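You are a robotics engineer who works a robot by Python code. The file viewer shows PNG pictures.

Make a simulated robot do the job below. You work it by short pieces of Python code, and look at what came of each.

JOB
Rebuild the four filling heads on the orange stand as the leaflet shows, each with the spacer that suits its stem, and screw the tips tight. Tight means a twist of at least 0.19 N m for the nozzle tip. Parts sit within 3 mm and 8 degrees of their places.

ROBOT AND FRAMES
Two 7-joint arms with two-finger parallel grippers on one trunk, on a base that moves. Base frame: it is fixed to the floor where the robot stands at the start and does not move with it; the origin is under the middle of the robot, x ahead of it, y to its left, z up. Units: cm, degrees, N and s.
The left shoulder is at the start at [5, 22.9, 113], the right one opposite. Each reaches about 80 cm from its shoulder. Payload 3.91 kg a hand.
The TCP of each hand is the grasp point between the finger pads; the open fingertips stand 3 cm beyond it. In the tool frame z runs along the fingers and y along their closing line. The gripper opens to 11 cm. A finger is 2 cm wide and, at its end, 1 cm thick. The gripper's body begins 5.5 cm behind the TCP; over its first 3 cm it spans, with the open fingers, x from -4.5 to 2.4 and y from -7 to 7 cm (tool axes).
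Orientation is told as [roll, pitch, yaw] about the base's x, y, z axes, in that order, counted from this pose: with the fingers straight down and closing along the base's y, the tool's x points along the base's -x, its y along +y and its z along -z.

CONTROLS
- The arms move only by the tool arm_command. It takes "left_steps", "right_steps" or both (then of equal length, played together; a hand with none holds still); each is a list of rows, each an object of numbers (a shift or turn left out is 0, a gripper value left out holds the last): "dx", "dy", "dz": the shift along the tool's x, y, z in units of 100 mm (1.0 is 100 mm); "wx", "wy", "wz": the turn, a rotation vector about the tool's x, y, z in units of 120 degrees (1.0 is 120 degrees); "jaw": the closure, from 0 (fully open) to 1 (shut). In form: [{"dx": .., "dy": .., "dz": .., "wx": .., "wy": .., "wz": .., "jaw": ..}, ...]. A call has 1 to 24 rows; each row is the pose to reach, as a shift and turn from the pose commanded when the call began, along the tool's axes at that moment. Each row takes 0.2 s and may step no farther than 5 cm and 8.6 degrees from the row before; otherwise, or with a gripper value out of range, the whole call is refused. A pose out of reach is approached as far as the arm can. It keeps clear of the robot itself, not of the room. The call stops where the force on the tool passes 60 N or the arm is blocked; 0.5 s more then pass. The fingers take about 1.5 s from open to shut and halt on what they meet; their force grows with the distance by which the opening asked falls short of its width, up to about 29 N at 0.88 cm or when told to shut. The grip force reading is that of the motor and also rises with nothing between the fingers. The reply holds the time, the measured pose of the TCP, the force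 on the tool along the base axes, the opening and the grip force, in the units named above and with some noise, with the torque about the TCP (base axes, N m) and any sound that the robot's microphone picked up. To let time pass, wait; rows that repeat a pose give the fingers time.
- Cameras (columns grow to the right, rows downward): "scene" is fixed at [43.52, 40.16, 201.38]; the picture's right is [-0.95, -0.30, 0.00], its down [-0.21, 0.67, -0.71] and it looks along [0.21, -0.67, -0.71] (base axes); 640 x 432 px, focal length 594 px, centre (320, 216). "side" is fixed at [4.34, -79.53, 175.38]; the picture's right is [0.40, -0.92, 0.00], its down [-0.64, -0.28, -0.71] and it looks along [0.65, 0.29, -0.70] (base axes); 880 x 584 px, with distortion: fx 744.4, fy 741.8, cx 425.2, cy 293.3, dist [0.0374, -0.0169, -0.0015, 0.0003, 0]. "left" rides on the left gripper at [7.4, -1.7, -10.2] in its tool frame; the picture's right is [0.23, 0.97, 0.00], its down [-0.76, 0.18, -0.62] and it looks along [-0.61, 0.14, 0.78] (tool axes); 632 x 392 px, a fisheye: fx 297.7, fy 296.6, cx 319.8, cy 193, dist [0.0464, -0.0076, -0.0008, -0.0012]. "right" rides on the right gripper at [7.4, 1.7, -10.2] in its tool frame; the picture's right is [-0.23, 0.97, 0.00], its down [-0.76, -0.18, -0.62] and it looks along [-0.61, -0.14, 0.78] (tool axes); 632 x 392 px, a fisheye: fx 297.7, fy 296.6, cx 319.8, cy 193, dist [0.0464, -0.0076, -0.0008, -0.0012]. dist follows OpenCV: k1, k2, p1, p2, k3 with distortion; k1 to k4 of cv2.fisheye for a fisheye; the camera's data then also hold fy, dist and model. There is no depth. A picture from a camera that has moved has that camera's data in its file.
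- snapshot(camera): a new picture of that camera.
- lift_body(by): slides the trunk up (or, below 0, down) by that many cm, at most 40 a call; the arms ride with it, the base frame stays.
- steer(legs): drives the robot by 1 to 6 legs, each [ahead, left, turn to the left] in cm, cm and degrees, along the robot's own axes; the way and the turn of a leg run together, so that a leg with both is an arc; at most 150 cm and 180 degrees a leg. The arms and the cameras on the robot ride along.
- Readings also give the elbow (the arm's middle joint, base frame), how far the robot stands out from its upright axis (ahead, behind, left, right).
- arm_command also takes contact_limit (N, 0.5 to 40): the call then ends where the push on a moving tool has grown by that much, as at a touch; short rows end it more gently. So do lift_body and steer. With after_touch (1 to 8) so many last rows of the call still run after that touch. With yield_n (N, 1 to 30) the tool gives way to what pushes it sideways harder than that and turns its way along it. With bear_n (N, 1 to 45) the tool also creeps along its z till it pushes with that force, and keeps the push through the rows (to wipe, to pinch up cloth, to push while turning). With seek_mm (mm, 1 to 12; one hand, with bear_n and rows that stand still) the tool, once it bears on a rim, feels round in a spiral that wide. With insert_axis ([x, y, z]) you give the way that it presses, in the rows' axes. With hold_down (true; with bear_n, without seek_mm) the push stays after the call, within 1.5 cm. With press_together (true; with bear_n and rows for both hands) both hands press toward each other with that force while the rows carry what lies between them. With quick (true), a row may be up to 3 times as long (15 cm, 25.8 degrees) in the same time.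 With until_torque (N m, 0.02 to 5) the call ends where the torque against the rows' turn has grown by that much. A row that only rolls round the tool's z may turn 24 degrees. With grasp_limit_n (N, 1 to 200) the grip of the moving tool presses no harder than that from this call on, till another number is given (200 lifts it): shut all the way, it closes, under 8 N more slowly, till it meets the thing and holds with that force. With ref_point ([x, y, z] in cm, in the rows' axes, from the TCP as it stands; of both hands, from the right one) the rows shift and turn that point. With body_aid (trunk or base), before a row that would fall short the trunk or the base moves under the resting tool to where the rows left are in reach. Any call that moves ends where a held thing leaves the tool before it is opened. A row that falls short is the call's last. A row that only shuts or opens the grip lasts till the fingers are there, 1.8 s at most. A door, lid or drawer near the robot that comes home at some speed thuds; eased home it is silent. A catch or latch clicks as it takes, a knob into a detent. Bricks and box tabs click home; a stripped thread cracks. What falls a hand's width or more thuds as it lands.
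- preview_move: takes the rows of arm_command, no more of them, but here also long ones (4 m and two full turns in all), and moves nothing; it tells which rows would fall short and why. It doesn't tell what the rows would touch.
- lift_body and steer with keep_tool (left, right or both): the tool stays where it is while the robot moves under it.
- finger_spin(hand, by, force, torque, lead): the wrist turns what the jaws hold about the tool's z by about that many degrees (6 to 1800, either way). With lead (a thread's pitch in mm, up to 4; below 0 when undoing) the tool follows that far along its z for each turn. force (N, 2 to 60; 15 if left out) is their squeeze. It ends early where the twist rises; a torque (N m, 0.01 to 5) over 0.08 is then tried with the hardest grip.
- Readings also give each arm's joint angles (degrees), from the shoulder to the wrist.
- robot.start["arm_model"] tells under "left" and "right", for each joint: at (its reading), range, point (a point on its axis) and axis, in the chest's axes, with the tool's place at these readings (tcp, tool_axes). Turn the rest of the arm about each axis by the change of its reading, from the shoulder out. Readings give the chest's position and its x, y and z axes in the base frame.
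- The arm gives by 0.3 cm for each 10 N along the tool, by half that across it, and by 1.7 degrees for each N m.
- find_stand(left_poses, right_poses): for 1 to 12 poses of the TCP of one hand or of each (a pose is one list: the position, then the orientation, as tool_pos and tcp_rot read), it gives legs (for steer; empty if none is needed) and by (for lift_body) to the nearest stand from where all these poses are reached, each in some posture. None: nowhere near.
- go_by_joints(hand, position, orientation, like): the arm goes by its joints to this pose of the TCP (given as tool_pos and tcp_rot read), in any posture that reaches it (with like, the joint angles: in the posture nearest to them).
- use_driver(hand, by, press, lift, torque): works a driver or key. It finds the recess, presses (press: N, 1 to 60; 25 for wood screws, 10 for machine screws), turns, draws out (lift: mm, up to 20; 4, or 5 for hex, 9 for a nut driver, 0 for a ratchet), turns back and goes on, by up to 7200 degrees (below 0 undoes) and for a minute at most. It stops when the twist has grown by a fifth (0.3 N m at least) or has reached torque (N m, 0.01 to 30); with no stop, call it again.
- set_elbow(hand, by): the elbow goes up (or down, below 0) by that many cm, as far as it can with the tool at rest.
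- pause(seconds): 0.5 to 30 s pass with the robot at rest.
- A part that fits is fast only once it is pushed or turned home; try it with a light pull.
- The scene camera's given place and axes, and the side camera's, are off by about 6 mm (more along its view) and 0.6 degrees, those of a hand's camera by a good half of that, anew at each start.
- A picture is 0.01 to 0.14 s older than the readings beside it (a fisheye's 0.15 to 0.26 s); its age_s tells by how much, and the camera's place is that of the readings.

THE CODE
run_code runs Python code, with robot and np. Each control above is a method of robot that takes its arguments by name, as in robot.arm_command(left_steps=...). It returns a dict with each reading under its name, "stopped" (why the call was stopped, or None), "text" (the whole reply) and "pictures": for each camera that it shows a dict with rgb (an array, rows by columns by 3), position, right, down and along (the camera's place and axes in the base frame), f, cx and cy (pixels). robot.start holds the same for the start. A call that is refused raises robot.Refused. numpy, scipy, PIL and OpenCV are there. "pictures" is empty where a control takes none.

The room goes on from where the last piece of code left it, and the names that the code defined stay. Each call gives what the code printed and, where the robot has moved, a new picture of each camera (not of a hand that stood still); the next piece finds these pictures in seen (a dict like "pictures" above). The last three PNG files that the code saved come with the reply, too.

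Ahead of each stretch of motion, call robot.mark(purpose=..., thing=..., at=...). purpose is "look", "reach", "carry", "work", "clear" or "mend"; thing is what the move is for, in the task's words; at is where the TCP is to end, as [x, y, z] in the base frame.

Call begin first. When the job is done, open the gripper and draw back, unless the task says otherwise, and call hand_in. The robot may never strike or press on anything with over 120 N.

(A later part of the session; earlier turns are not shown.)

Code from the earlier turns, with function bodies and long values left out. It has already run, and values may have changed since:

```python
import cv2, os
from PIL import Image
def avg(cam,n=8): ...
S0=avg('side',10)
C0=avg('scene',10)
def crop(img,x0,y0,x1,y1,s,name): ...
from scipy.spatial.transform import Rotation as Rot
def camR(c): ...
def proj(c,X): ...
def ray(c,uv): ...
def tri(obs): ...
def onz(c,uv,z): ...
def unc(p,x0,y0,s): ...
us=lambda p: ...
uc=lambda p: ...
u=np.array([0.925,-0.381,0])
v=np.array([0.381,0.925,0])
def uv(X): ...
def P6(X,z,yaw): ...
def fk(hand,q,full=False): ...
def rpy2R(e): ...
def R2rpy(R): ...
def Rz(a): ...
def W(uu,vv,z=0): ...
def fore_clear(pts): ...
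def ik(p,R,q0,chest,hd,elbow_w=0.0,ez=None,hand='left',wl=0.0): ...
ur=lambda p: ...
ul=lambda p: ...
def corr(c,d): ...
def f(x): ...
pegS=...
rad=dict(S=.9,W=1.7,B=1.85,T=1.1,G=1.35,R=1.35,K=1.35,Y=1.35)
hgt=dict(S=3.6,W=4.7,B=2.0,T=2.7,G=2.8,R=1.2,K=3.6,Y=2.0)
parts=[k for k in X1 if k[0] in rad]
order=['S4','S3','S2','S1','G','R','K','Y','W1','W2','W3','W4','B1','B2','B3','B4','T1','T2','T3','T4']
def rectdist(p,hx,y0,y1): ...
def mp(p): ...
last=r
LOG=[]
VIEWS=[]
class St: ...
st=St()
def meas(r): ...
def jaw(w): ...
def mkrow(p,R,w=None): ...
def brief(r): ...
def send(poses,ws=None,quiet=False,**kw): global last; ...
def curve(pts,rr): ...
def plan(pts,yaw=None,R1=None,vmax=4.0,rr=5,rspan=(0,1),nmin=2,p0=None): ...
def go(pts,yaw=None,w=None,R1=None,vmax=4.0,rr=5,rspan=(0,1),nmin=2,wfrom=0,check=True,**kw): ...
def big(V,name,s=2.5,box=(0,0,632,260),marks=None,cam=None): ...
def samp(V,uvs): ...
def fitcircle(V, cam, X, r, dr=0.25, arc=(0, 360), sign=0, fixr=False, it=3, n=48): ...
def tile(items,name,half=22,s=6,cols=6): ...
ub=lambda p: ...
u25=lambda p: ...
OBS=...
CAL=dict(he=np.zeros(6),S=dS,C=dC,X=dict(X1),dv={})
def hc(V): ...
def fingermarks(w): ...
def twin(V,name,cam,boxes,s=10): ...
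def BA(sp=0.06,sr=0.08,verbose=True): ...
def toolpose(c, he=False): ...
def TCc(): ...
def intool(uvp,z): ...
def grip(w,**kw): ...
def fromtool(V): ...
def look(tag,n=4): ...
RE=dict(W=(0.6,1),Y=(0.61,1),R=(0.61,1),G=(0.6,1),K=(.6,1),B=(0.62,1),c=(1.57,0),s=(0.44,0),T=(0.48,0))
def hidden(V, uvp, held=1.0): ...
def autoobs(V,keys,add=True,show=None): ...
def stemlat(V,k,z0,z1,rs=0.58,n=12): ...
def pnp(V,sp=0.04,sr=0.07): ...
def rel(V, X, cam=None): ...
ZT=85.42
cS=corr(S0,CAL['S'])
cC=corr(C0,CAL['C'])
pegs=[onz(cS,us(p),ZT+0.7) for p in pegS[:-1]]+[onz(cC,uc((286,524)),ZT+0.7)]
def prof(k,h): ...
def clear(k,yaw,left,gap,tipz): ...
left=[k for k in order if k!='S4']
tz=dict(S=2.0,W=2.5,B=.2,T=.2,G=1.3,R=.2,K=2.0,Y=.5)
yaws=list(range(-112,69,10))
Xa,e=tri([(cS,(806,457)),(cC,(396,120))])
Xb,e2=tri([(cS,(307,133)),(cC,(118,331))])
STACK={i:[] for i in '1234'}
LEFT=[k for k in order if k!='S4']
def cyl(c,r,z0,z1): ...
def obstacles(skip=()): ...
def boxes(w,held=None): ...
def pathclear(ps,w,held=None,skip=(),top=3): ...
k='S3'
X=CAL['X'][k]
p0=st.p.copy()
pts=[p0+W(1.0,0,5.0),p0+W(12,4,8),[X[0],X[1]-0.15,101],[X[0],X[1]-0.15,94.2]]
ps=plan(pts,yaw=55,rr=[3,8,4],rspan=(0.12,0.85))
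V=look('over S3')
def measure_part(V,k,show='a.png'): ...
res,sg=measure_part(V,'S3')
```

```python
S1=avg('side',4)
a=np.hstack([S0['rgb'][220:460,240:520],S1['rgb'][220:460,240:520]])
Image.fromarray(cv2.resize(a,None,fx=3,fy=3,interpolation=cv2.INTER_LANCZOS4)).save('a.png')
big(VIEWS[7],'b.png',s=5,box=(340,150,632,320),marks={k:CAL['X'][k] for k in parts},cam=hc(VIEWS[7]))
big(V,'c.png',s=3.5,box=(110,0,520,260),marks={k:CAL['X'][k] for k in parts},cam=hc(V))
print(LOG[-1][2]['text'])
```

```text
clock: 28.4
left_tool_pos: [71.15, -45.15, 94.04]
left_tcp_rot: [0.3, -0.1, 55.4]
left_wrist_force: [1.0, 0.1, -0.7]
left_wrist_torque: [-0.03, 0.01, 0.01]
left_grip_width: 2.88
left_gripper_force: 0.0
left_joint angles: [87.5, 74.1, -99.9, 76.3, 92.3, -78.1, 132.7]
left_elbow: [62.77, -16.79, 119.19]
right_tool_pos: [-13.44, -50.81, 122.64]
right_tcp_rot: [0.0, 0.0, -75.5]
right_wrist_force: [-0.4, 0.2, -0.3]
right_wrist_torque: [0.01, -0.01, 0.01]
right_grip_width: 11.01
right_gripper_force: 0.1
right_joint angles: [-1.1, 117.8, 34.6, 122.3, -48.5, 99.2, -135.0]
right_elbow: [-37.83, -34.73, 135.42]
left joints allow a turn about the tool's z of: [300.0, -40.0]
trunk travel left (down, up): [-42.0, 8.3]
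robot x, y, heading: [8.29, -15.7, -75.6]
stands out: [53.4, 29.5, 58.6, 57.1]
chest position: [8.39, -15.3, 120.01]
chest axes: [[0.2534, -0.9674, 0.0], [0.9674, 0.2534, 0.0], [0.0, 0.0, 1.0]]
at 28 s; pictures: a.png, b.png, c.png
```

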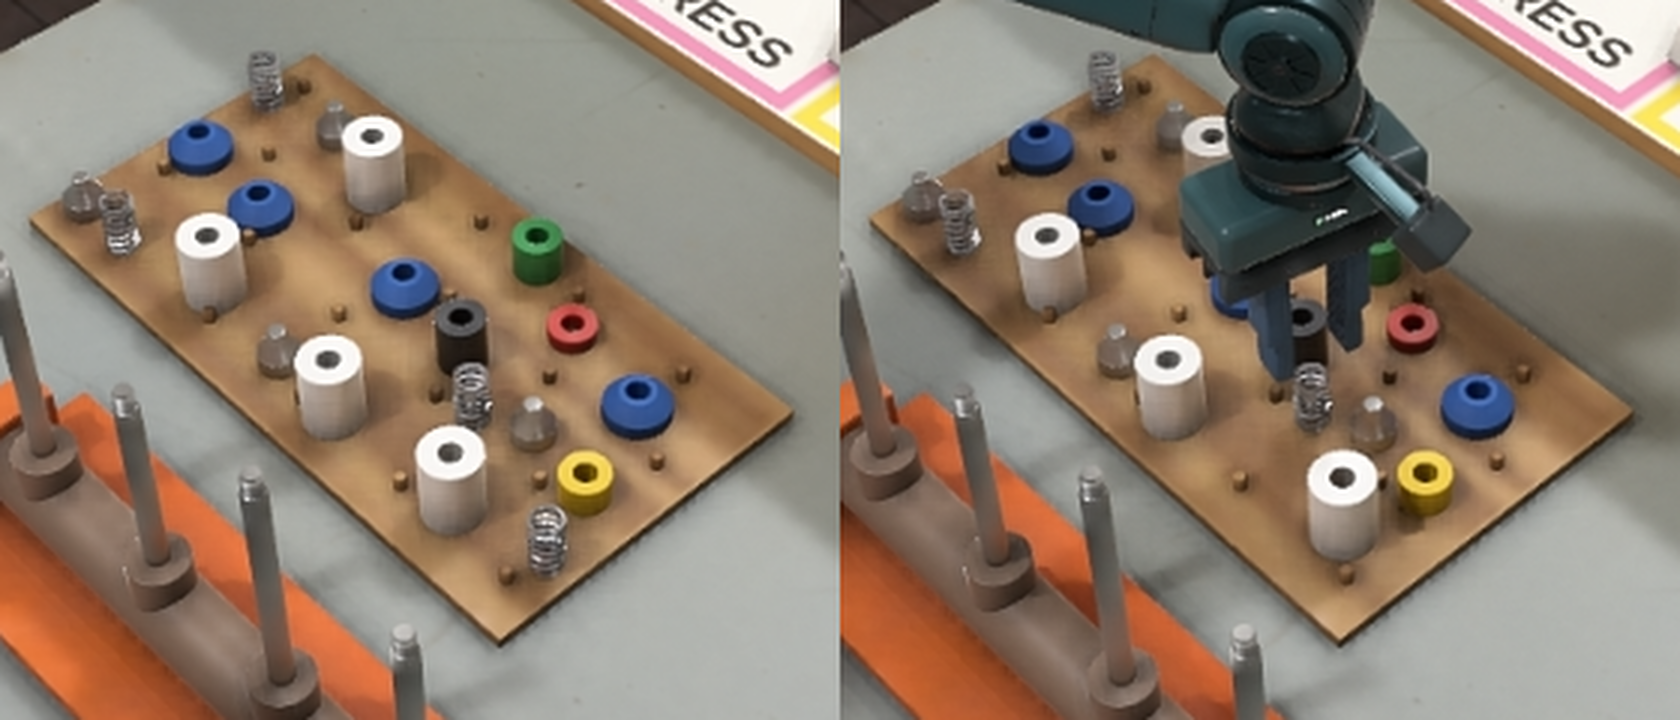

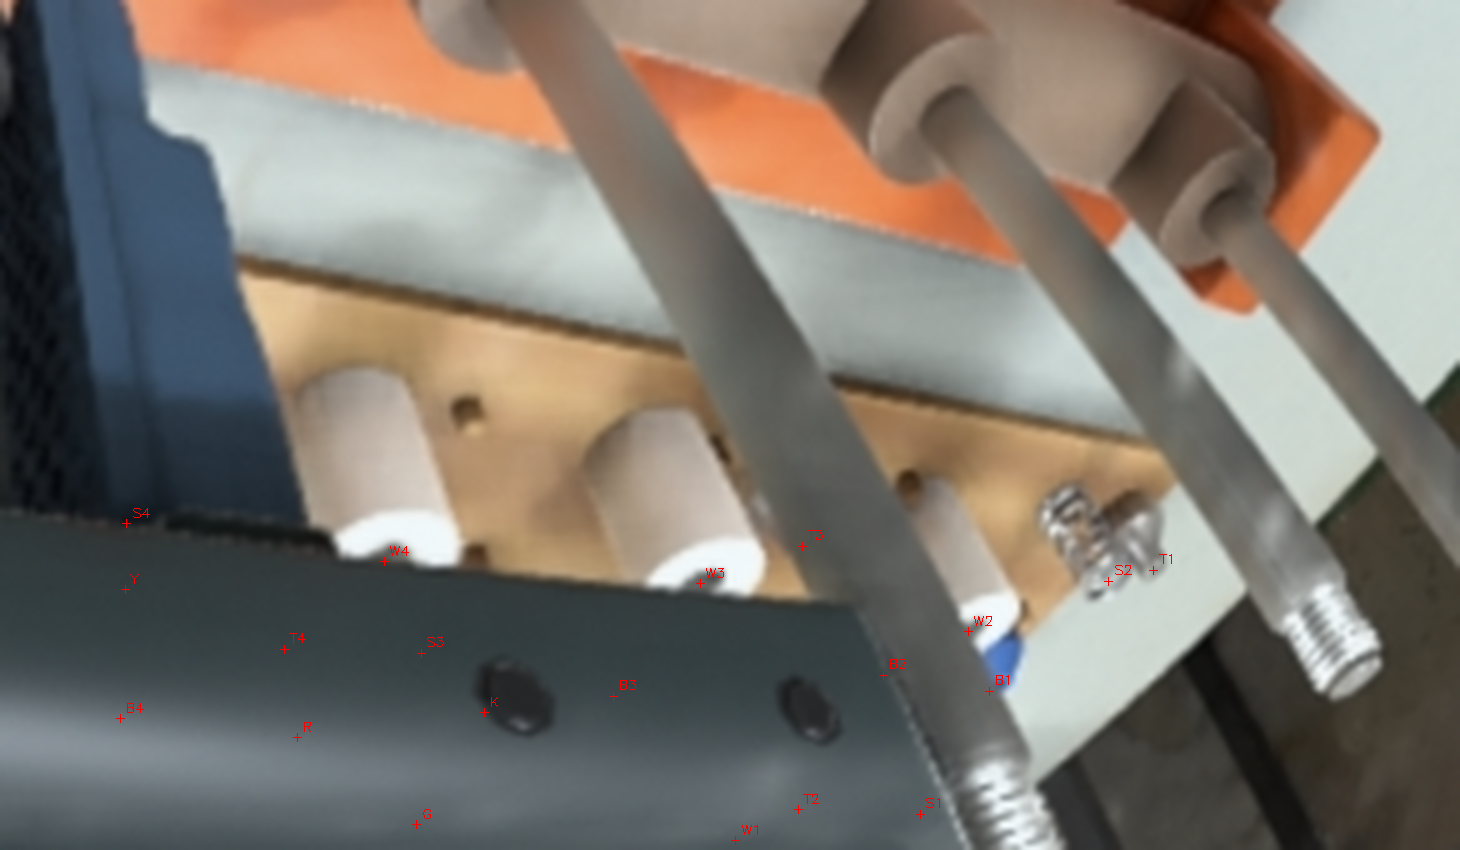

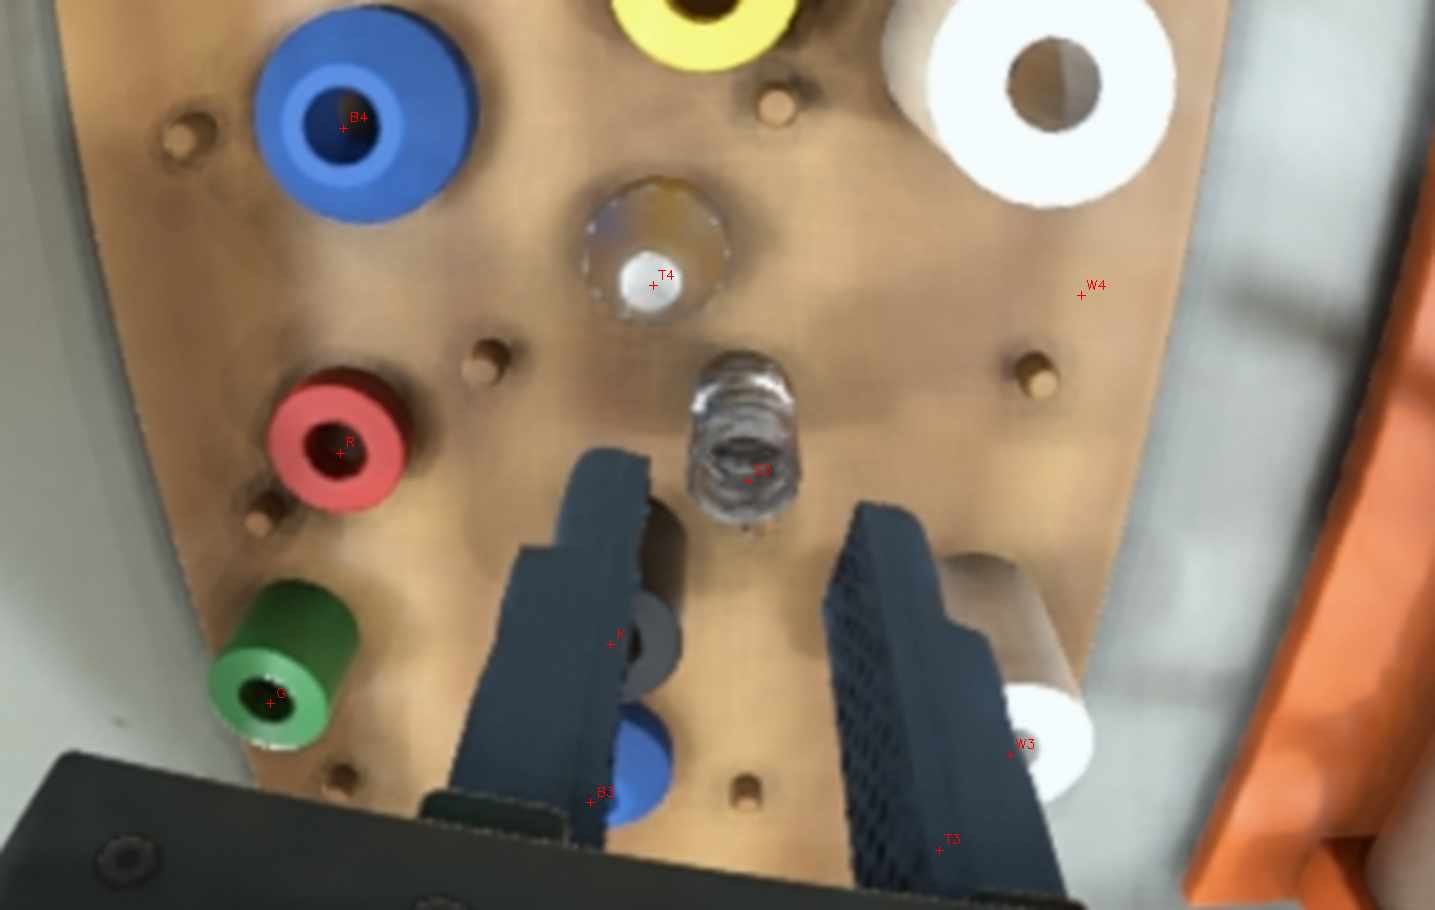

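```python
def chroma(V):
    Q=dict(V); F=V['flt']; c=(F[...,0]-F[...,2])/(F.sum(2)+30)*300; Q['flt']=np.dstack([c,c,c]); return Q
def moved(k,Xn):
    OBS[:]=[o for o in OBS if o[1]!=k]; CAL['X'][k]=np.array(Xn,float)
Xn=onz(hc(V),unc((1054,84),110,0,3.5),CAL['X']['W4'][2]); res=fitcircle(V,hc(V),Xn,0.63,sign=1); print('W4',res['X'],res['r'])
moved('W4',res['X']); OBS.append((V['i'],'W4',res['uv'],0.3)); OBS.append(('S','W4',unc((1343-840,477),240,220,3),0.5))
its=autoobs(V,['B4','R','G','T4','c1','c2'])
res=fitcircle(chroma(V),hc(V),CAL['X']['S3'],0.93,dr=0.25,arc=(75,285),sign=1,fixr=True); print(res['X'],CAL['X']['S3'])
OBS.append((V['i'],'S3',res['uv'],0.6))
tile(its+[(V,hc(V),'S3',res)],'a.png',half=30,s=4,cols=4)
BA(sp=0.03,sr=0.06)
print(rel(V,CAL['X']['S3']))
```

```text
W4 [ 64.93797403 -49.72466611  90.24672914] 0.6416538447311279
[ 71.10426009 -45.10533111  89.13122829] [ 71.05850265 -45.00344286  89.13122829]
cost 50.6 n 228 he [-0.059  0.083 -0.282 -0.107 -0.145 -0.256] sd [0.083 0.089 0.088 0.027 0.026 0.078] fg [ 0.104 -0.032] [[-0.5, 0.7], [0.1, -0.7], [0.1, -0.2], [-0.1, 0.1], [0.3, 0.2], [0.8, -0.3], [-0.5, 0.1]]
0 [ 0.004 -0.098  0.04   0.013 -0.002 -0.004] rms 0.38 []
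1 [-0.011  0.009 -0.044 -0.001 -0.002  0.005] rms 0.3 []
2 [ 0.008  0.002 -0.156  0.003  0.049 -0.038] rms 0.34 [('st2', [1.2, 0.7])]
3 [ 0.008  0.05   0.052 -0.038 -0.004  0.003] rms 0.41 [('tc3', [-1.3, 0.6])]
4 [-0.005 -0.011 -0.006  0.011 -0.005 -0.002] rms 0.52 [('tc4', [1.0, 0.1])]
6 [ 0.013  0.011 -0.01  -0.012 -0.     0.003] rms 0.11 []
7 [-0.02   0.02   0.008 -0.01  -0.016  0.005] rms 0.18 []
8 [ 0.012 -0.008  0.014  0.015  0.008  0.023] rms 0.29 [('c2', [-1.1, 0.1])]
st1 [ 56.48 -29.44 105.41] [0.05 0.05 0.08]
st2 [ 53.08 -37.76 103.74] [0.04 0.04 0.08]
st3 [ 49.69 -46.07 106.25] [0.04 0.03 0.08]
st4 [ 46.32 -54.38 104.58] [0.05 0.03 0.08]
c1 [ 56.48 -29.44  92.04] [0.04 0.05 0.07]
S4 [ 64.23 -52.29  89.09] [0.05 0.04 0.1 ]
W3 [ 68.37 -38.38  90.21] [0.05 0.06 0.09]
tc1 [ 74.72 -15.46  85.38] [0.11 0.12 0.11]
[-0.02688293  0.04776544  4.93923485]
at 28 s; pictures: a.png
```

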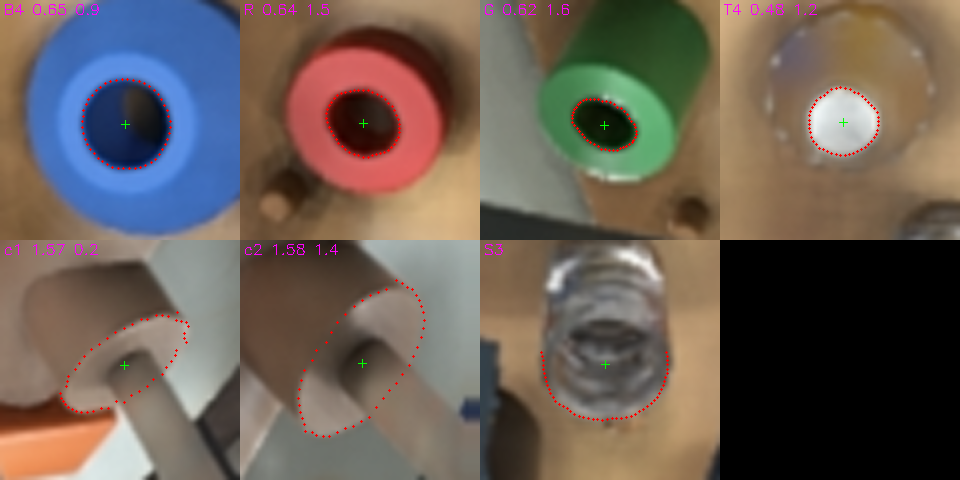

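```python
def descend_grip(V,k,ztop,force=15,limit=6):
    loc=rel(V,CAL['X'][k]); Rt=V['tR']
    d=Rt@loc; c=st.p+np.array([d[0],d[1],d[2]+ztop])
    # keep the part on the tool axis although the tool leans a little
    c[:2]-=(Rt@np.array([0,0,ztop]))[:2]
    r=go([[c[0],c[1],st.p[2]-1.0],c],vmax=1.5,rr=1,contact_limit=limit,check=False)
    if r['stopped']: print('STOPPED'); return None
    r=grip(0,grasp_limit_n=force)
    H=look(k+' held'); H['ztop']=H['tp'][2]-CAL['X'][k][2]; H['held']=H['tp'][2]-ZT
    return H
def seat(H,k,show='a.png',prev=None):
    z=H['ztop']; c=TCc(); x0=[0,0,z] if prev is None else prev
    if k[0]=='S':
        res=fitcircle(chroma(H),c,x0,0.93,dr=0.25,arc=(125,235),sign=1,fixr=True,n=24)
        E=res['E']; xs=E[:,0]+np.sqrt(np.maximum(0.93**2-E[:,1]**2,0)); res['X']=np.array([np.median(xs),0,z]); res['uv']=proj(c,res['X'])[0]
    else: res=fitcircle(H,c,x0,RE[k[0]][0]+.02,dr=0.25,sign=RE[k[0]][1])
    print('seat',k,np.round(res['X'],3),'r',round(res['r'],2),'rms',round(res['rms'],3),'bottom at',round(H['held'],2))
    if show: tile([(H,c,k,res)],show,half=55,s=7,cols=1)
    return res['X']
ZT=85.4
H=descend_grip(V,'S3',1.55); sx=seat(H,'S3')
print(seat(dict(VIEWS[5],ztop=1.5,held=5.2),'S4',show=None))
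```

```text
t 30.8 pos [71.03, -44.7, 90.94] rot [0.2, -0.1, 55.4] F [0.5, -0.2, 0.0] T [-0.01, 0.0, 0.0] w 2.88 0.0 stop None
   cmd [ 71.02 -45.09  90.81] [ 0.  0. 55.] q [83.3, 73.5, -100.5, 75.6, 92.4, -73.3, 132.6] elb [ 64.2   7.9 118.4] chest [8.39, -15.29, 120.01]
   >> left joints allow a turn about the tool's z of: [300.0, -40.0]
t 31.8 pos [71.03, -44.7, 90.94] rot [0.2, -0.1, 55.4] F [-0.6, 0.2, -0.3] T [0.01, 0.0, -0.01] w 1.87 13.4 stop None
   cmd [ 71.02 -45.09  90.81] [ 0.  0. 55.] q [83.3, 73.5, -100.5, 75.6, 92.4, -73.3, 132.6] elb [ 64.2   7.9 118.4] chest [8.39, -15.3, 120.01]
   >> left joints allow a turn about the tool's z of: [300.0, -40.0]
seat S3 [-0.028  0.     1.852] r 0.93 rms 0.009 bottom at 5.54
seat S4 [0.019 0.    1.5  ] r 0.93 rms 0.006 bottom at 5.2
[0.01863521 0.         1.5       ]
at 32 s; pictures: scene, left, side, a.png
```

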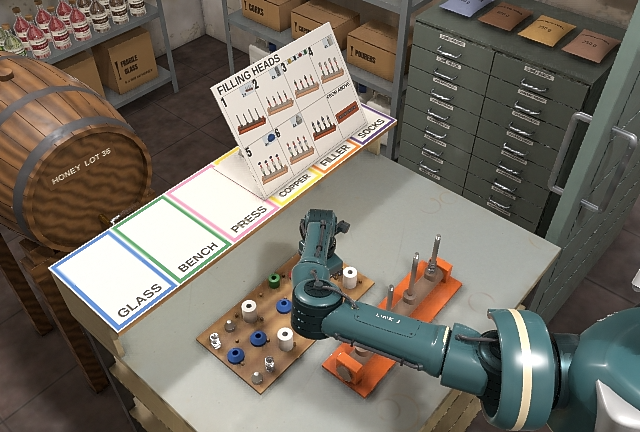

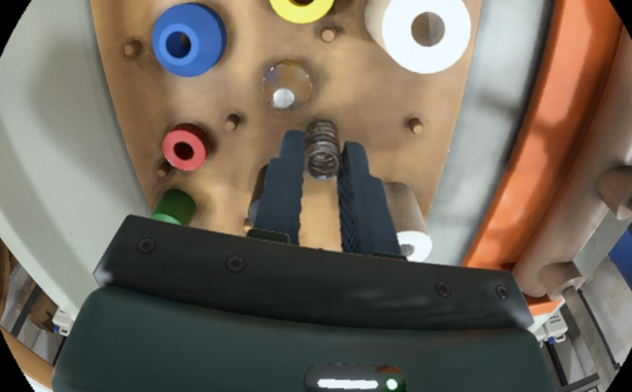

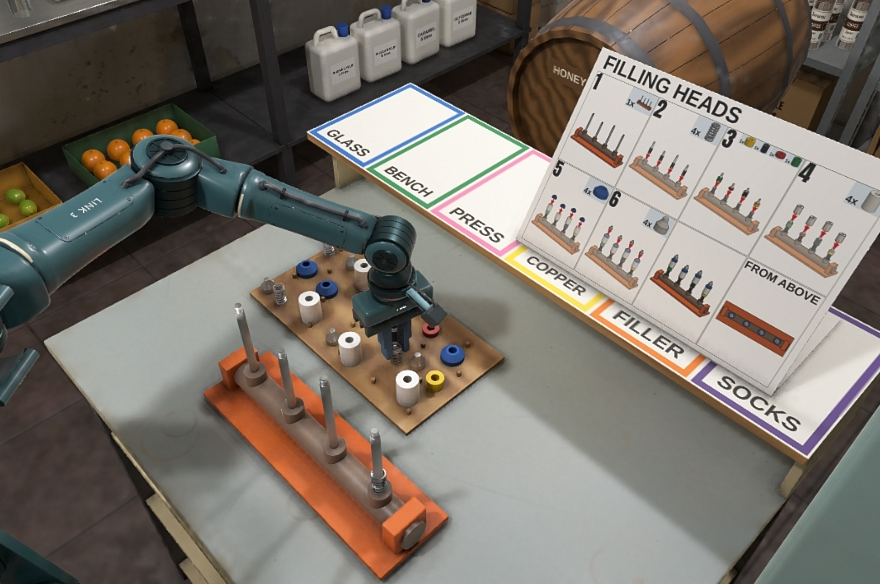

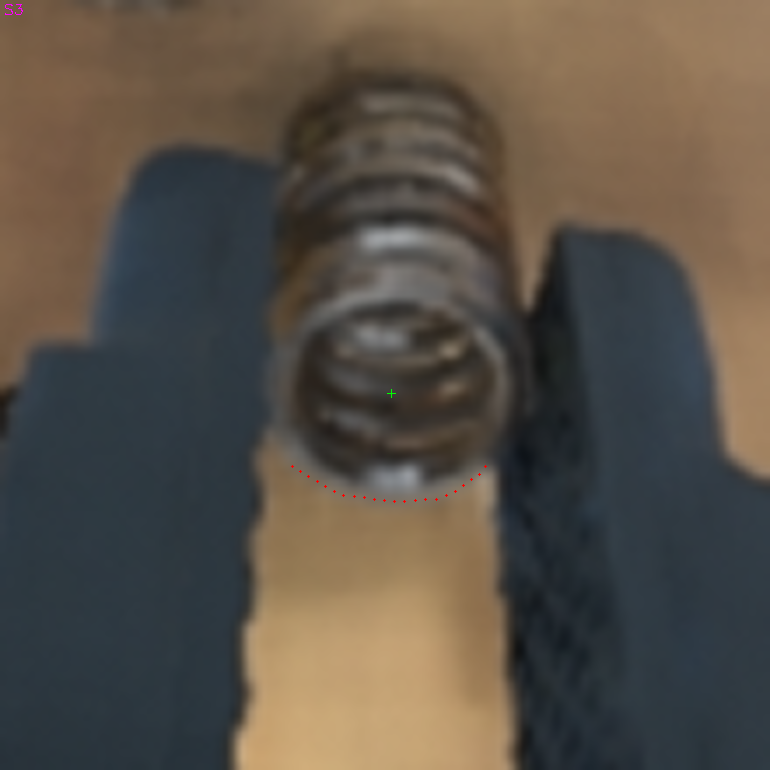

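```python
Vr=robot.snapshot(camera='left')['pictures']['left']
print('raw cam ->',np.round(toolpose(Vr)[0],2),np.round(R2rpy(toolpose(Vr)[1]),2))
def autoobs(V,keys,add=True,show=None,cam=None,tol=1.0):
    cam=cam or hc(V); its=[]
    for k in keys:
        X=CAL['X'][k]; p=proj(cam,X)[0]
        if (camR(cam)@(X-cam['position']))[2]<3 or hidden(V,p): continue
        r0,sg=RE[k[0]]; res=fitcircle(V,cam,X,r0,dr=0.25*tol,sign=sg,it=4)
        if not res: continue
        dpx=np.linalg.norm(res['uv']-p); dist=np.linalg.norm(X-cam['position'])
        if abs(res['r']-r0)>0.06 or res['rms']>0.03 or dpx>tol*max(2.0,60/dist) or res['n']<40: continue
        its.append((V,cam,'%s %.2f %.1f'%(k,res['r'],dpx),res))
        if add: OBS.append((V['i'],k,res['uv'],0.3 if k[0] in 'WYRGBK' else 0.5))
    if show and its: tile(its,show,half=26,s=4,cols=7)
    return its
H['tp']=H['cp']+[0.05,0.05,-0.15]; fromtool(H)
its=autoobs(H,['B4','R','W4','T4','W3','c1','c2'],show='a.png',tol=1.6)
cam=pnp(H,sp=0.3,sr=0.15); p,Rt=toolpose(corr(H,CAL['dv'][H['i']])); print(np.round(p,2),np.round(R2rpy(Rt),2))
big(H,'b.png',s=3.5,box=(110,0,632,300),marks={k:CAL['X'][k] for k in CAL['X']},cam=cam)
for l in LOG:
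    r=l[2]; Rc=np.array(r['chest axes']).T; t,A=fk('left',r['left_joint angles']); pf=np.array(r['chest position'])+Rc@t
    print('read-cmd',np.round(np.array(r['left_tool_pos'])-l[0],2),'fk-cmd',np.round(pf-l[0],2))
```

```text
raw cam -> [ 70.92 -44.84  90.79] [ 0.08 -0.17 55.29]
[ 70.91 -44.83  90.77] [ 0.19 -0.07 55.39]
read-cmd [0.05 0.32 0.02] fk-cmd [-0.03  0.32  0.04]
read-cmd [-0.26  0.03 -0.17] fk-cmd [-0.16  0.14 -0.06]
read-cmd [-0.19  0.25 -0.2 ] fk-cmd [-0.16  0.22 -0.1 ]
read-cmd [-0.03  0.08 -0.07] fk-cmd [-0.1   0.1   0.03]
read-cmd [-0.03  0.09 -0.07] fk-cmd [-0.08  0.06  0.03]
read-cmd [-0.05  0.19  0.15] fk-cmd [-0.05  0.22  0.23]
read-cmd [0.   0.15 0.04] fk-cmd [-0.07  0.2  -0.03]
read-cmd [0.   0.15 0.04] fk-cmd [-0.09  0.17 -0.03]
read-cmd [ 0.09  0.   -0.16] fk-cmd [ 0.05  0.09 -0.2 ]
read-cmd [0.01 0.39 0.13] fk-cmd [-0.04  0.4  -0.03]
read-cmd [0.01 0.39 0.13] fk-cmd [-0.04  0.39 -0.03]
at 32 s; pictures: a.png, b.png
```

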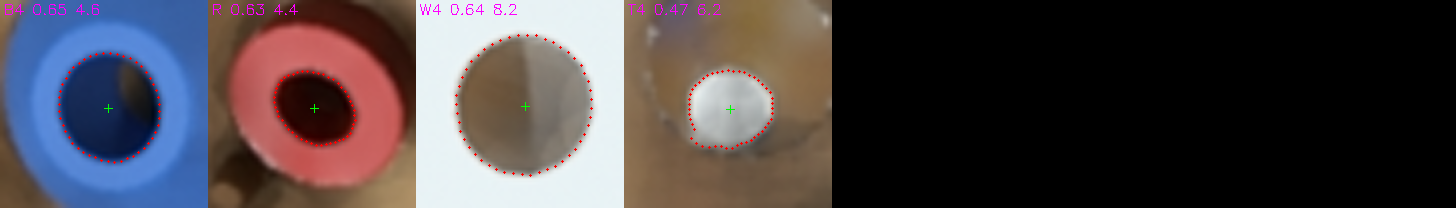

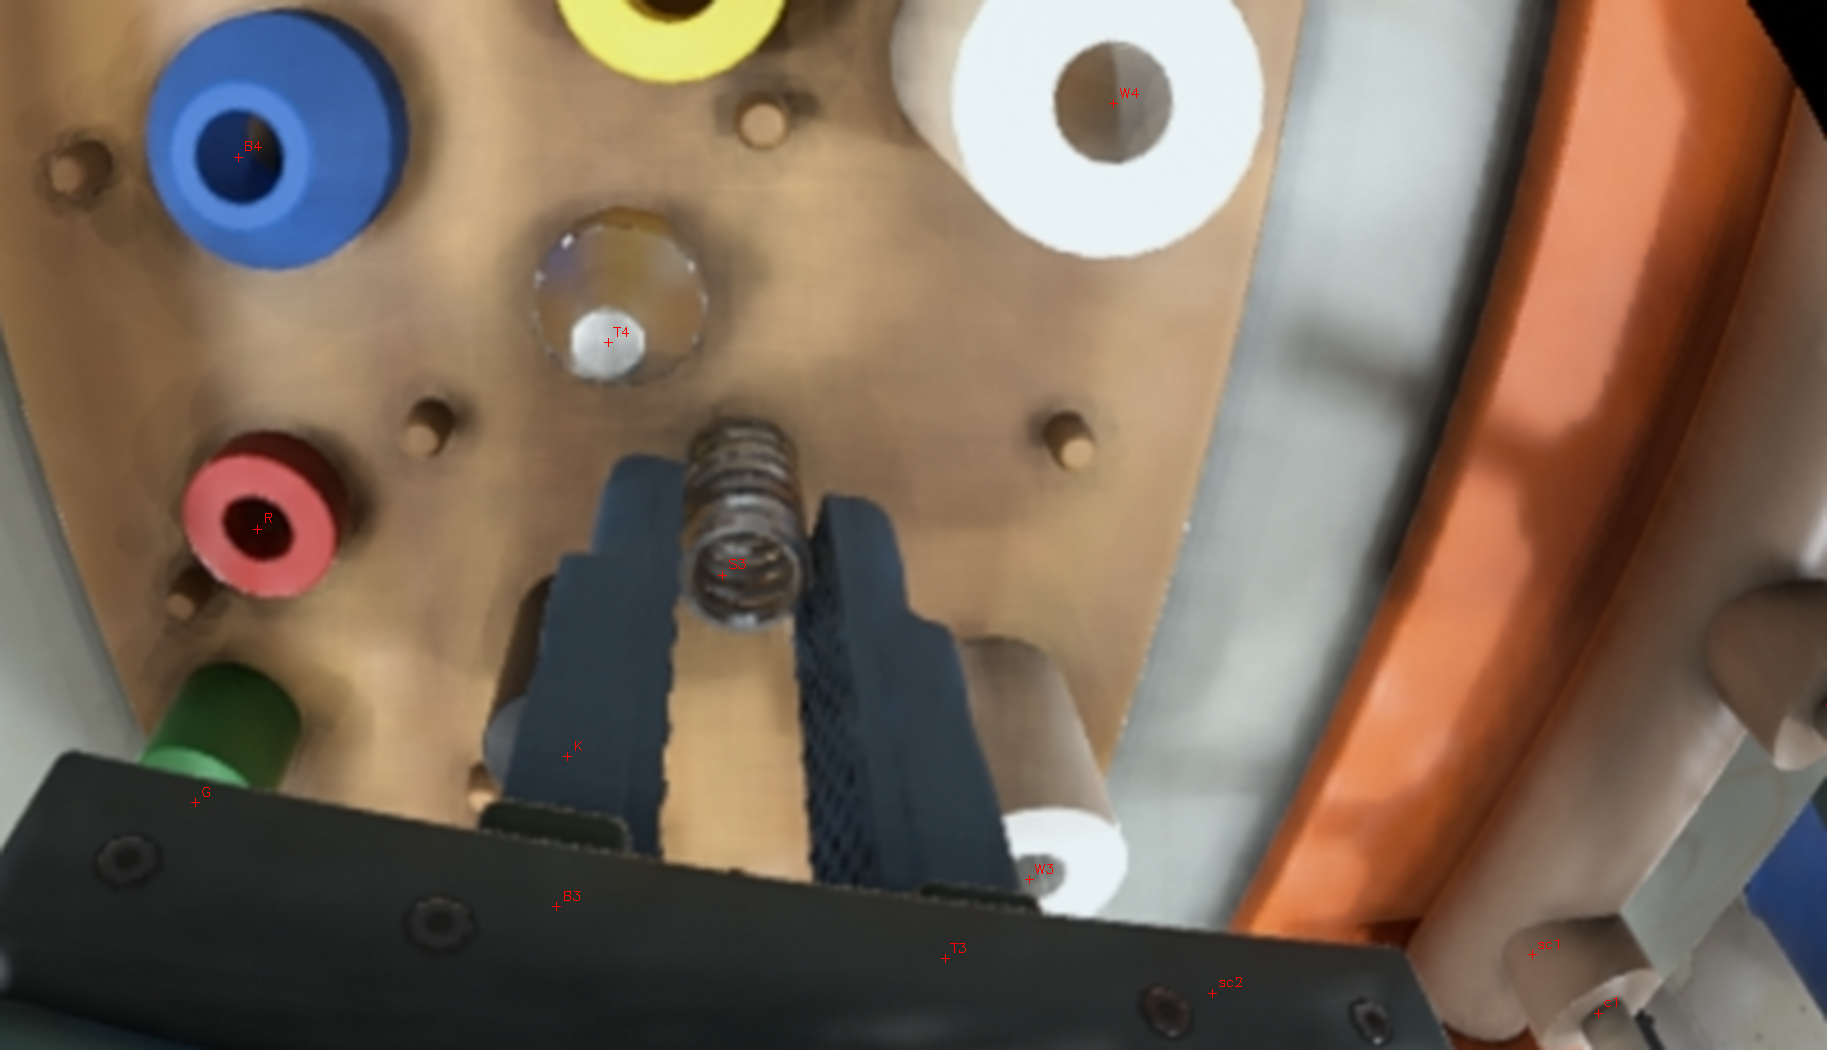

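```python
for i,dc in enumerate([[-0.13,0,0.05],[0.1,0.13,0.08],[-0.07,0.14,-0.19],[-0.06,0.14,-0.23]]):
    Vv=VIEWS[i]; Vv['tp']=(Vv['tp']+Vv['cp']+dc)/2; fromtool(Vv)
H['tp']=(np.array(last['left_tool_pos'])+toolpose(Vr)[0])/2; fromtool(H); CAL['dv'].pop(H['i'])
def look(tag,n=4):
    V=avg('left',n); p1,R1=meas(last); p2,R2=toolpose(V)
    V['tp']=(p1+p2)/2; V['tR']=Rot.from_matrix([R1,R2]).mean(weights=[2,1]).as_matrix(); V['raw']=(p1,p2)
    V['cp'],V['cR']=st.p.copy(),st.R.copy(); V['tag']=tag; V['w']=last['left_grip_width']; V['q']=last['left_joint angles']
    fromtool(V); VIEWS.append(V); V['i']=len(VIEWS)-1; return V
def truepose(V):
    pnp(V,sp=0.07,sr=0.08); return toolpose(corr(V,CAL['dv'].get(V['i'],np.zeros(6))))
def rel(V,X):
    p,Rt=truepose(V); return Rt.T@(np.array(X)-p)
BA(sp=0.065,sr=0.08)
p,Rt=truepose(H); H['ztop']=p[2]-CAL['X']['S3'][2]; H['held']=p[2]-ZT; sx=seat(H,'S3',show=None)
LEFT.remove('S3')
OFF=np.array([-0.05,0.17,0.0])
def carry(k,i,sx,zb,gap=1.2,yaw=-22,lift=7,go_=True,over=2.5,rspan=(0.1,0.85),what=''):
    s=CAL['X']['st'+i]; R1=rpy2R([0,0,yaw]); tgt=s+[0,0,gap]-R1@np.array([sx[0],sx[1],zb]); c=tgt-OFF
    p0=st.p.copy(); dxy=c-p0; dxy[2]=0; n=dxy/np.linalg.norm(dxy)
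    ztop=max(c[2]+over,max(CAL['X']['st'+j][2] for j in '1234' if abs(int(j)-int(i))<=0)+zb+over)
    mid=c-n*11; mid[2]=ztop
    pts=[p0+[0,0,lift],mid,[c[0],c[1],ztop],c]
    ps=plan(pts,yaw=yaw,rr=[4,8,2.5],rspan=rspan)
    cl=pathclear(ps[2:],st.wh,held=(rad[k[0]],zb),top=4) if False else pathclear(ps,last['left_grip_width'],held=(rad[k[0]],zb),top=4)
    pv=robot.preview_move(left_steps=[mkrow(p,R) for p,R in ps])['text']
    print(len(ps),cl,pv)
    return ps,cl,pv
ps,cl,pv=carry('S3','3',sx,H['held'])
```

```text
cost 47.7 n 236 he [-0.054  0.061 -0.27  -0.113 -0.142 -0.285] sd [0.089 0.094 0.095 0.028 0.028 0.078] fg [ 0.112 -0.03 ] [[-0.4, 0.7], [0.1, -0.7], [0.1, -0.2], [-0.2, 0.1], [0.2, 0.2], [0.9, -0.3], [-0.4, 0.1]]
0 [ 0.032 -0.079  0.044  0.037  0.008 -0.001] rms 0.37 []
1 [-0.028 -0.019 -0.067  0.051 -0.027 -0.001] rms 0.28 []
2 [-0.039  0.036 -0.115 -0.015  0.04  -0.141] rms 0.26 []
3 [0.025 0.01  0.071 0.002 0.011 0.002] rms 0.45 [('tc3', [-1.5, 0.5])]
4 [ 0.002 -0.    -0.008 -0.002  0.007 -0.003] rms 0.4 []
6 [ 0.025 -0.002 -0.018 -0.038  0.008 -0.002] rms 0.11 []
7 [-0.008  0.015  0.003 -0.031 -0.02   0.013] rms 0.16 []
8 [ 0.015  0.022  0.041 -0.002  0.033  0.034] rms 0.29 [('c2', [-1.1, 0.0])]
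9 [-0.022 -0.005 -0.009  0.011 -0.085  0.024] rms 0.1 []
st1 [ 56.48 -29.42 105.44] [0.05 0.06 0.08]
st2 [ 53.09 -37.74 103.77] [0.05 0.05 0.08]
st3 [ 49.7  -46.07 106.27] [0.05 0.04 0.09]
st4 [ 46.32 -54.4  104.6 ] [0.05 0.04 0.08]
c1 [ 56.48 -29.41  92.05] [0.05 0.06 0.08]
S4 [ 64.26 -52.29  89.1 ] [0.06 0.05 0.11]
W3 [ 68.4  -38.37  90.23] [0.06 0.07 0.09]
tc1 [ 74.75 -15.4   85.39] [0.12 0.13 0.11]
seat S3 [0.086 0.    1.69 ] r 0.93 rms 0.009 bottom at 5.39
15 [(('T4', 'held'), (0.96, 0)), (('T4', 'tipL'), (1.03, 0)), (('pegs', 'held'), (1.15, 0)), (('st3', 'held'), (1.2, 14))] every row is in reach
at 32 s; pictures: scene, side
```

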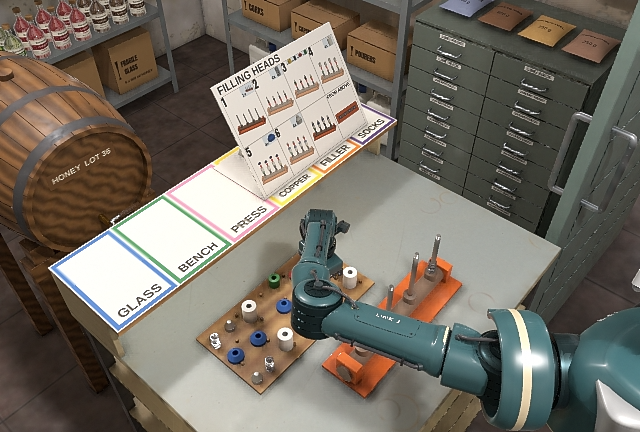

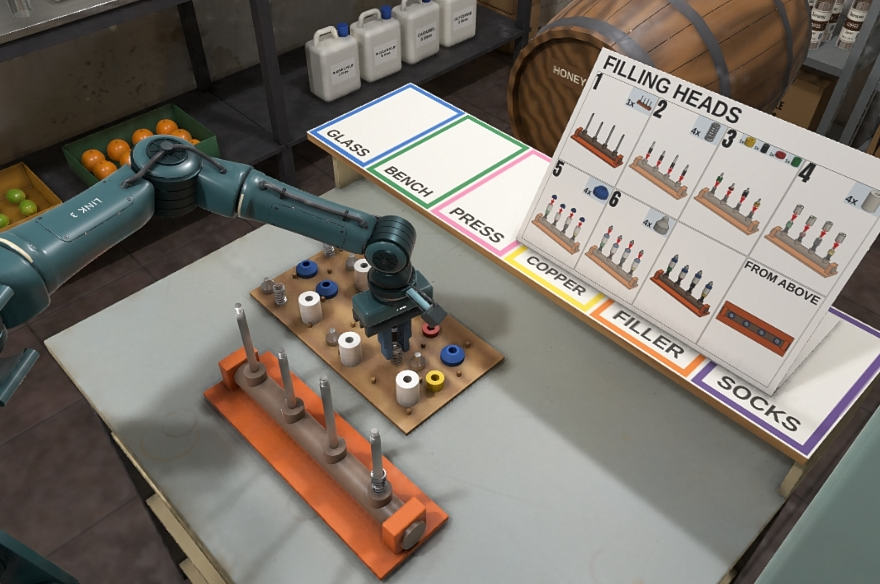

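```python
def markcarry(what,i,z):
    s=CAL['X']['st'+i]; robot.mark(purpose='carry',thing=what,at=[float(s[0]),float(s[1]),float(z)])
def align(i,sx,zb,show='a.png'):
    V=look('over st'+i); V['held']=zb
    ks=[k for k in LEFT if k[0]!='S']+['c'+j for j in '1234']+['st'+j for j in '1234' if j!=i and not any(x[2]>CAL['X']['st'+j][2]-2 for x in STACK[j])]
    ks=[k for k in ks if not(k[0]=='c' and len(STACK[k[1]])>1)]
    its=autoobs(V,ks)
    p,Rt=truepose(V); s=CAL['X']['st'+i]
    part=p+Rt@np.array([sx[0],sx[1],zb]); err=s-part
    zlo=max([97.0]+[x[2]+0.8 for x in STACK[i]]); 
    lat=None
    if zlo<s[2]-2:
        cam=corr(V,CAL['dv'].get(V['i'],np.zeros(6))); t,o=stemlat(cam,'st'+i,zlo,s[2]-1.8); lat=(np.round(t[:2],2),round(float(np.median(o[:,1])),3),round(float(np.median(o[:,2])),3))
    print('marks',[x[2] for x in its]); print('true-cmd',np.round(p-st.p,2),'rot',np.round(R2rpy(Rt),2),'stem-part',np.round(err,2),'edge check',lat)
    if show:
        cam=corr(V,CAL['he']+CAL['dv'].get(V['i'],np.zeros(6)))
        big(V,show,s=4,box=(170,10,480,220),marks={**{k:CAL['X'][k] for k in CAL['X'] if k[:2] in('st',) or k[0]=='c' or k in LEFT},'part':part},cam=cam)
    return V,p,err
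markcarry('second spring onto the third stem','3',101.3)
r=send(ps); zb=H['held']
V,p,err=align('3',sx,zb)
```

```text
t 35.2 pos [49.74, -46.18, 112.93] rot [-0.1, 0.1, -22.0] F [0.0, -0.5, -0.3] T [0.01, -0.01, 0.0] w 1.86 14.1 stop None
   cmd [ 49.83 -46.27 112.85] [  0.   0. -22.] q [107.1, 67.8, -88.0, 109.9, 102.4, -104.2, 97.2] elb [ 64.9   5.3 123.9] chest [8.35, -15.33, 119.87]
   >> left joints allow a turn about the tool's z of: [270.0, -70.0]
marks ['W2 0.57 0.9', 'B1 0.58 0.7', 'T1 0.50 0.5', 'T3 0.45 0.7', 'c1 1.58 0.9', 'c2 1.57 0.8', 'st1 0.46 1.3', 'st2 0.39 0.6']
true-cmd [-0.04  0.18  0.08] rot [ -0.05   0.05 -21.96] stem-part [-0.   -0.01 -1.28] edge check (array([0.14, 0.99]), -0.031, 0.589)
at 35 s; pictures: scene, left, side, a.png
```

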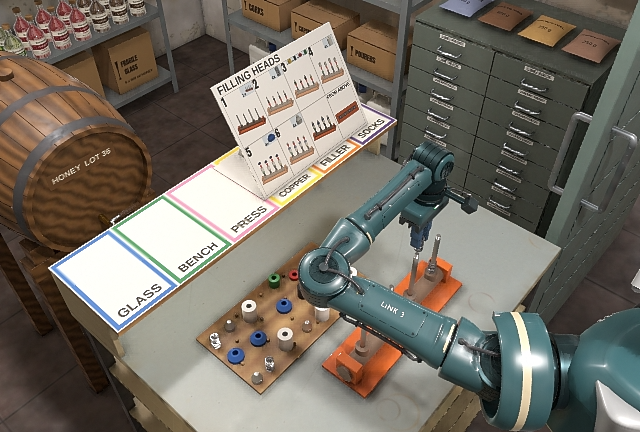

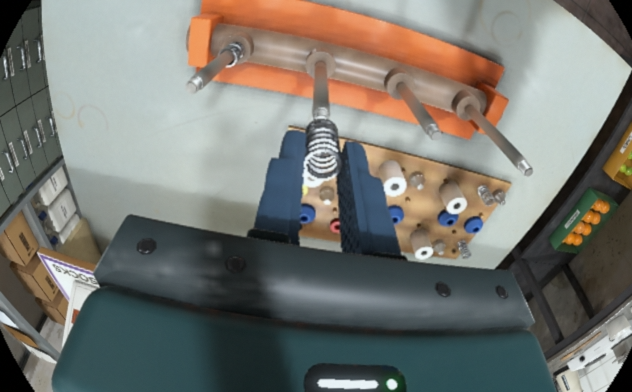

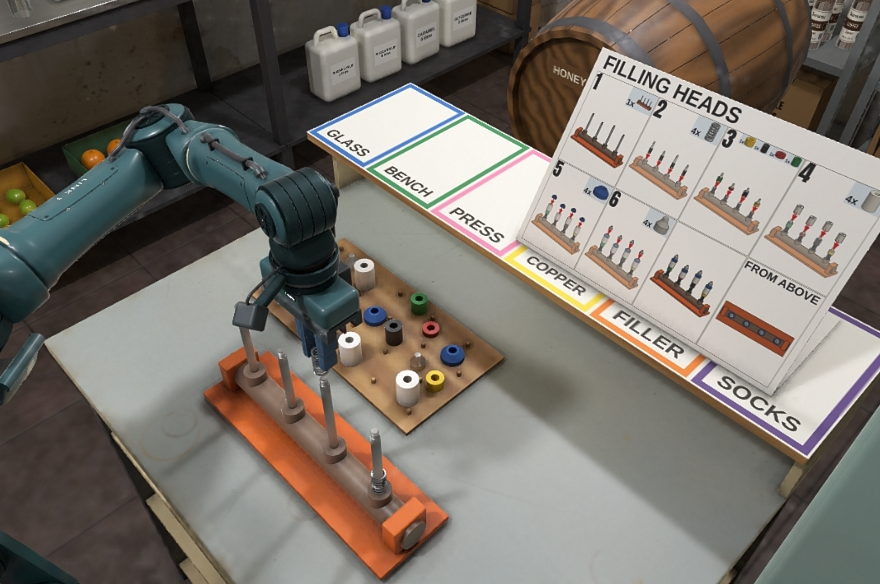

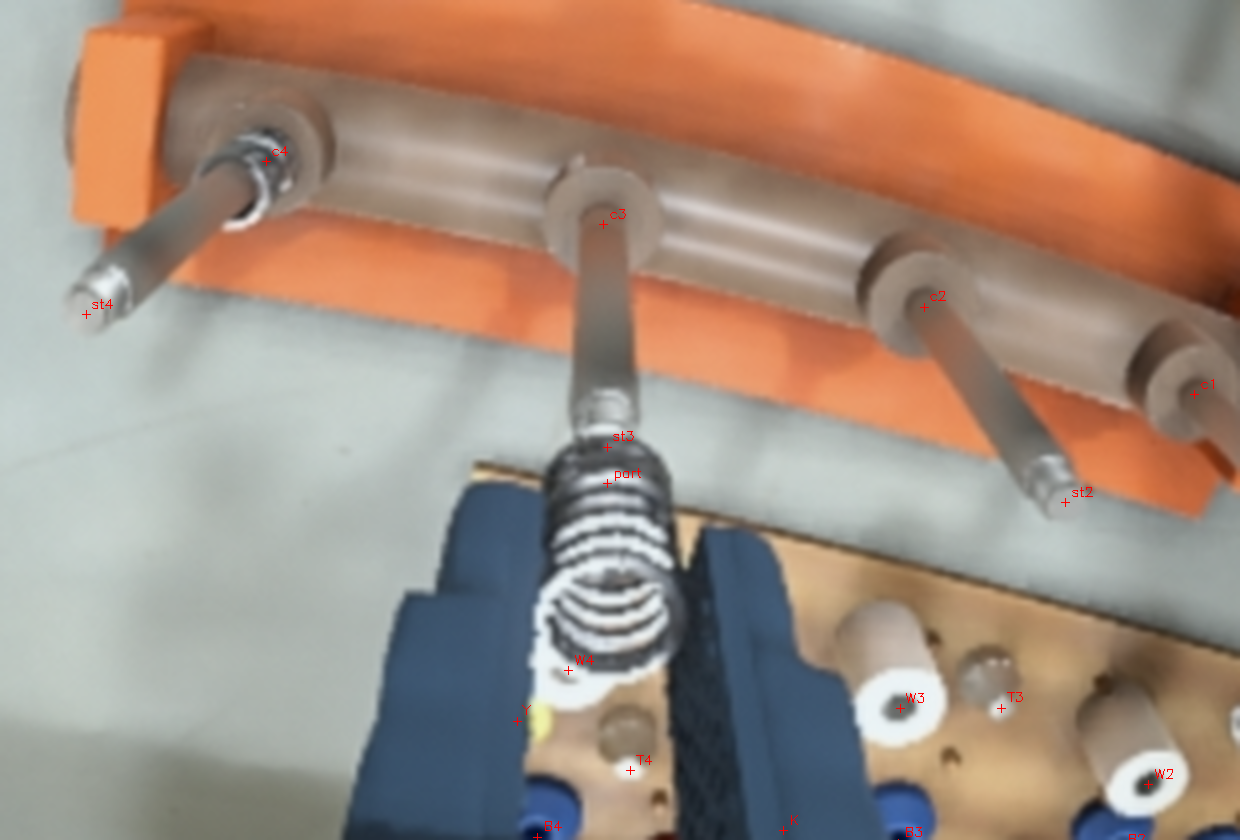

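```python
def resync(r):
    p,R=meas(r); st.p=p-OFF; print('   resync',np.round(st.p,2))
def insert(p,err,zend,limit=4,**kw):
    c=st.p+[err[0],err[1],0]; zoff=p[2]-st.p[2]; z0=p[2]; gap=-err[2]
    zs=[z0-0.35*gap,z0-0.75*gap,z0-gap-0.2,z0-gap-0.7,z0-gap-1.3]
    zs=[z for z in zs if z>zend+0.6]
    while zs[-1]-1.5>zend+0.9: zs.append(zs[-1]-1.5)
    if zs[-1]>zend+1.1: zs.append(zend+0.9)
    zs+=[zend+0.3,zend]
    r=send([(np.array([c[0],c[1],z-zoff]),st.R) for z in zs],contact_limit=limit,**kw)
    if r['stopped']: resync(r)
    return r
err=err+np.array([0,-0.02,0])
r=insert(p,err,CAL['X']['st3'][2]-5.0)
def toward(k,yaw,hover,rspan=(0.12,0.85),w=None,up=5.0,zmid=None,skip=()):
    X=CAL['X'][k]-OFF; p0=st.p.copy(); fwd=-st.R[:,0]; fwd[2]=0
    zm=zmid or max(p0[2]+up+1.5,106); dv=(X-p0)@v
    pts=[p0+fwd*1.0+[0,0,up],np.r_[(p0+fwd*9+v*np.clip(dv*0.25,-5,5))[:2],zm],[X[0],X[1],hover+7],[X[0],X[1],hover]]
    ps=plan(pts,yaw=yaw,rr=[3,8,4],rspan=rspan)
    cl=pathclear(ps,w,top=5,skip=skip); pv=robot.preview_move(left_steps=[mkrow(p,R) for p,R in ps])['text']
    print(len(ps),cl,pv); return ps,cl,pv
if not r['stopped']:
    STACK['3'].append((.95,92.06,95.7))
    ps,cl,pv=toward('S2',-72,94.2,w=2.9)
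```

```text
t 40.5 pos [49.75, -45.91, 101.78] rot [-0.1, 0.1, -22.0] F [0.0, 0.0, -0.7] T [0.04, 0.0, -0.01] w 1.86 13.9 stop stopped in row 13 (left hand): the force on the tool changed by as much as was asked; the commanded pose now lies on the row's line, as far along as the tool got
   cmd [ 49.82 -46.3  101.18] [  0.   0. -22.] q [96.5, 70.5, -95.7, 114.1, 92.3, -89.5, 97.0] elb [ 65.2   6.4 121.3] chest [8.38, -15.18, 119.81]
   >> left joints allow a turn about the tool's z of: [270.0, -70.0]
   >> stopped in row 13 (left hand): the force on the tool changed by as much as was asked; the commanded pose now lies on the row's line, as far along as the tool got
   resync [ 49.8  -46.08 101.78]
at 40 s; pictures: scene, left, side
```

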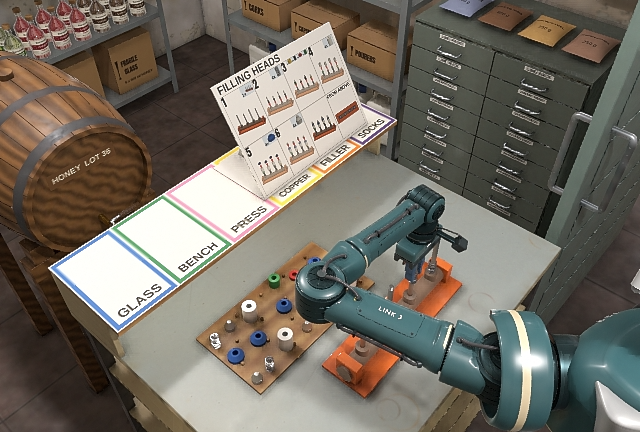

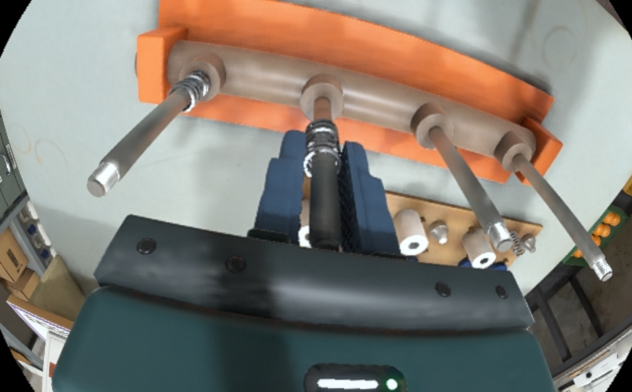

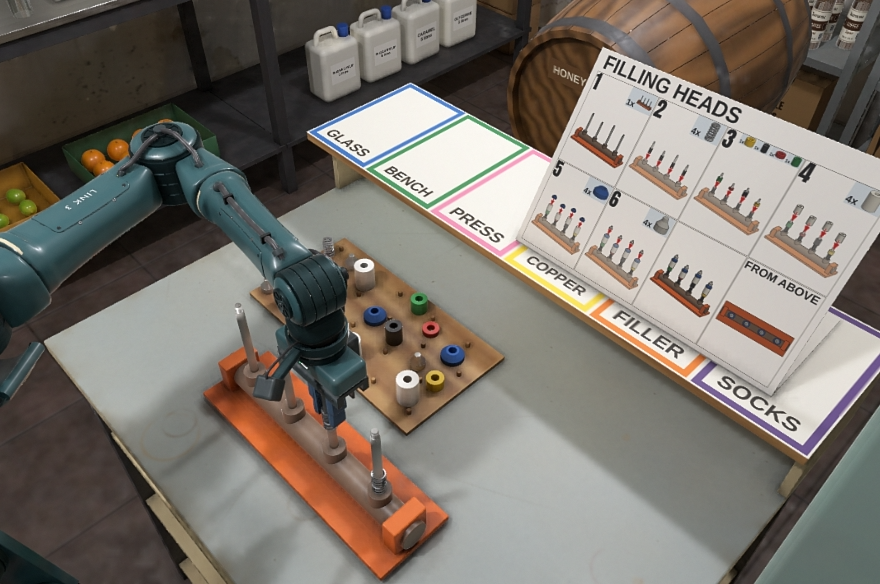

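```python
st.p=np.array([49.82,-46.30,101.75])
V=look('S3 on st3'); V['held']=zb
its=autoobs(V,['c1','c2','c3','st1','st2','st4','W2','W3','T3'],show='a.png',tol=1.3)
p,Rt=truepose(V); print(np.round(p-st.p,2),np.round(R2rpy(Rt),2),V['raw'],rel(V,CAL['X']['c3']),rel(V,CAL['X']['st3']))
def resync(r,line=True):
    p,R=meas(r); st.p=np.array([st.p[0],st.p[1],p[2]-OFF[2]]) if line else p-OFF; print('   resync',np.round(st.p,2))
STACK['3'].append((.95,92.06,95.7))
ps,cl,pv=toward('S2',-72,94.2,w=2.9)
big(V,'b.png',s=8,box=(260,70,390,260))
```

```text
[-0.01  0.16  0.06] [ -0.16   0.07 -21.96] (array([ 49.75, -45.91, 101.78]), array([ 49.85493722, -46.27914215, 101.98931907])) [0.11596276 0.04592325 9.76072693] [ 0.13411578  0.00832322 -4.45923923]
15 [(('st3', 'fL'), (0.65, 2)), (('st3', 'tipR'), (0.68, 0)), (('st3', 'fR'), (0.68, 0)), (('st3', 'tipL'), (0.74, 2)), (('st3', 'palm'), (1.17, 0))] every row is in reach
at 40 s; pictures: scene, side, a.png, b.png
```

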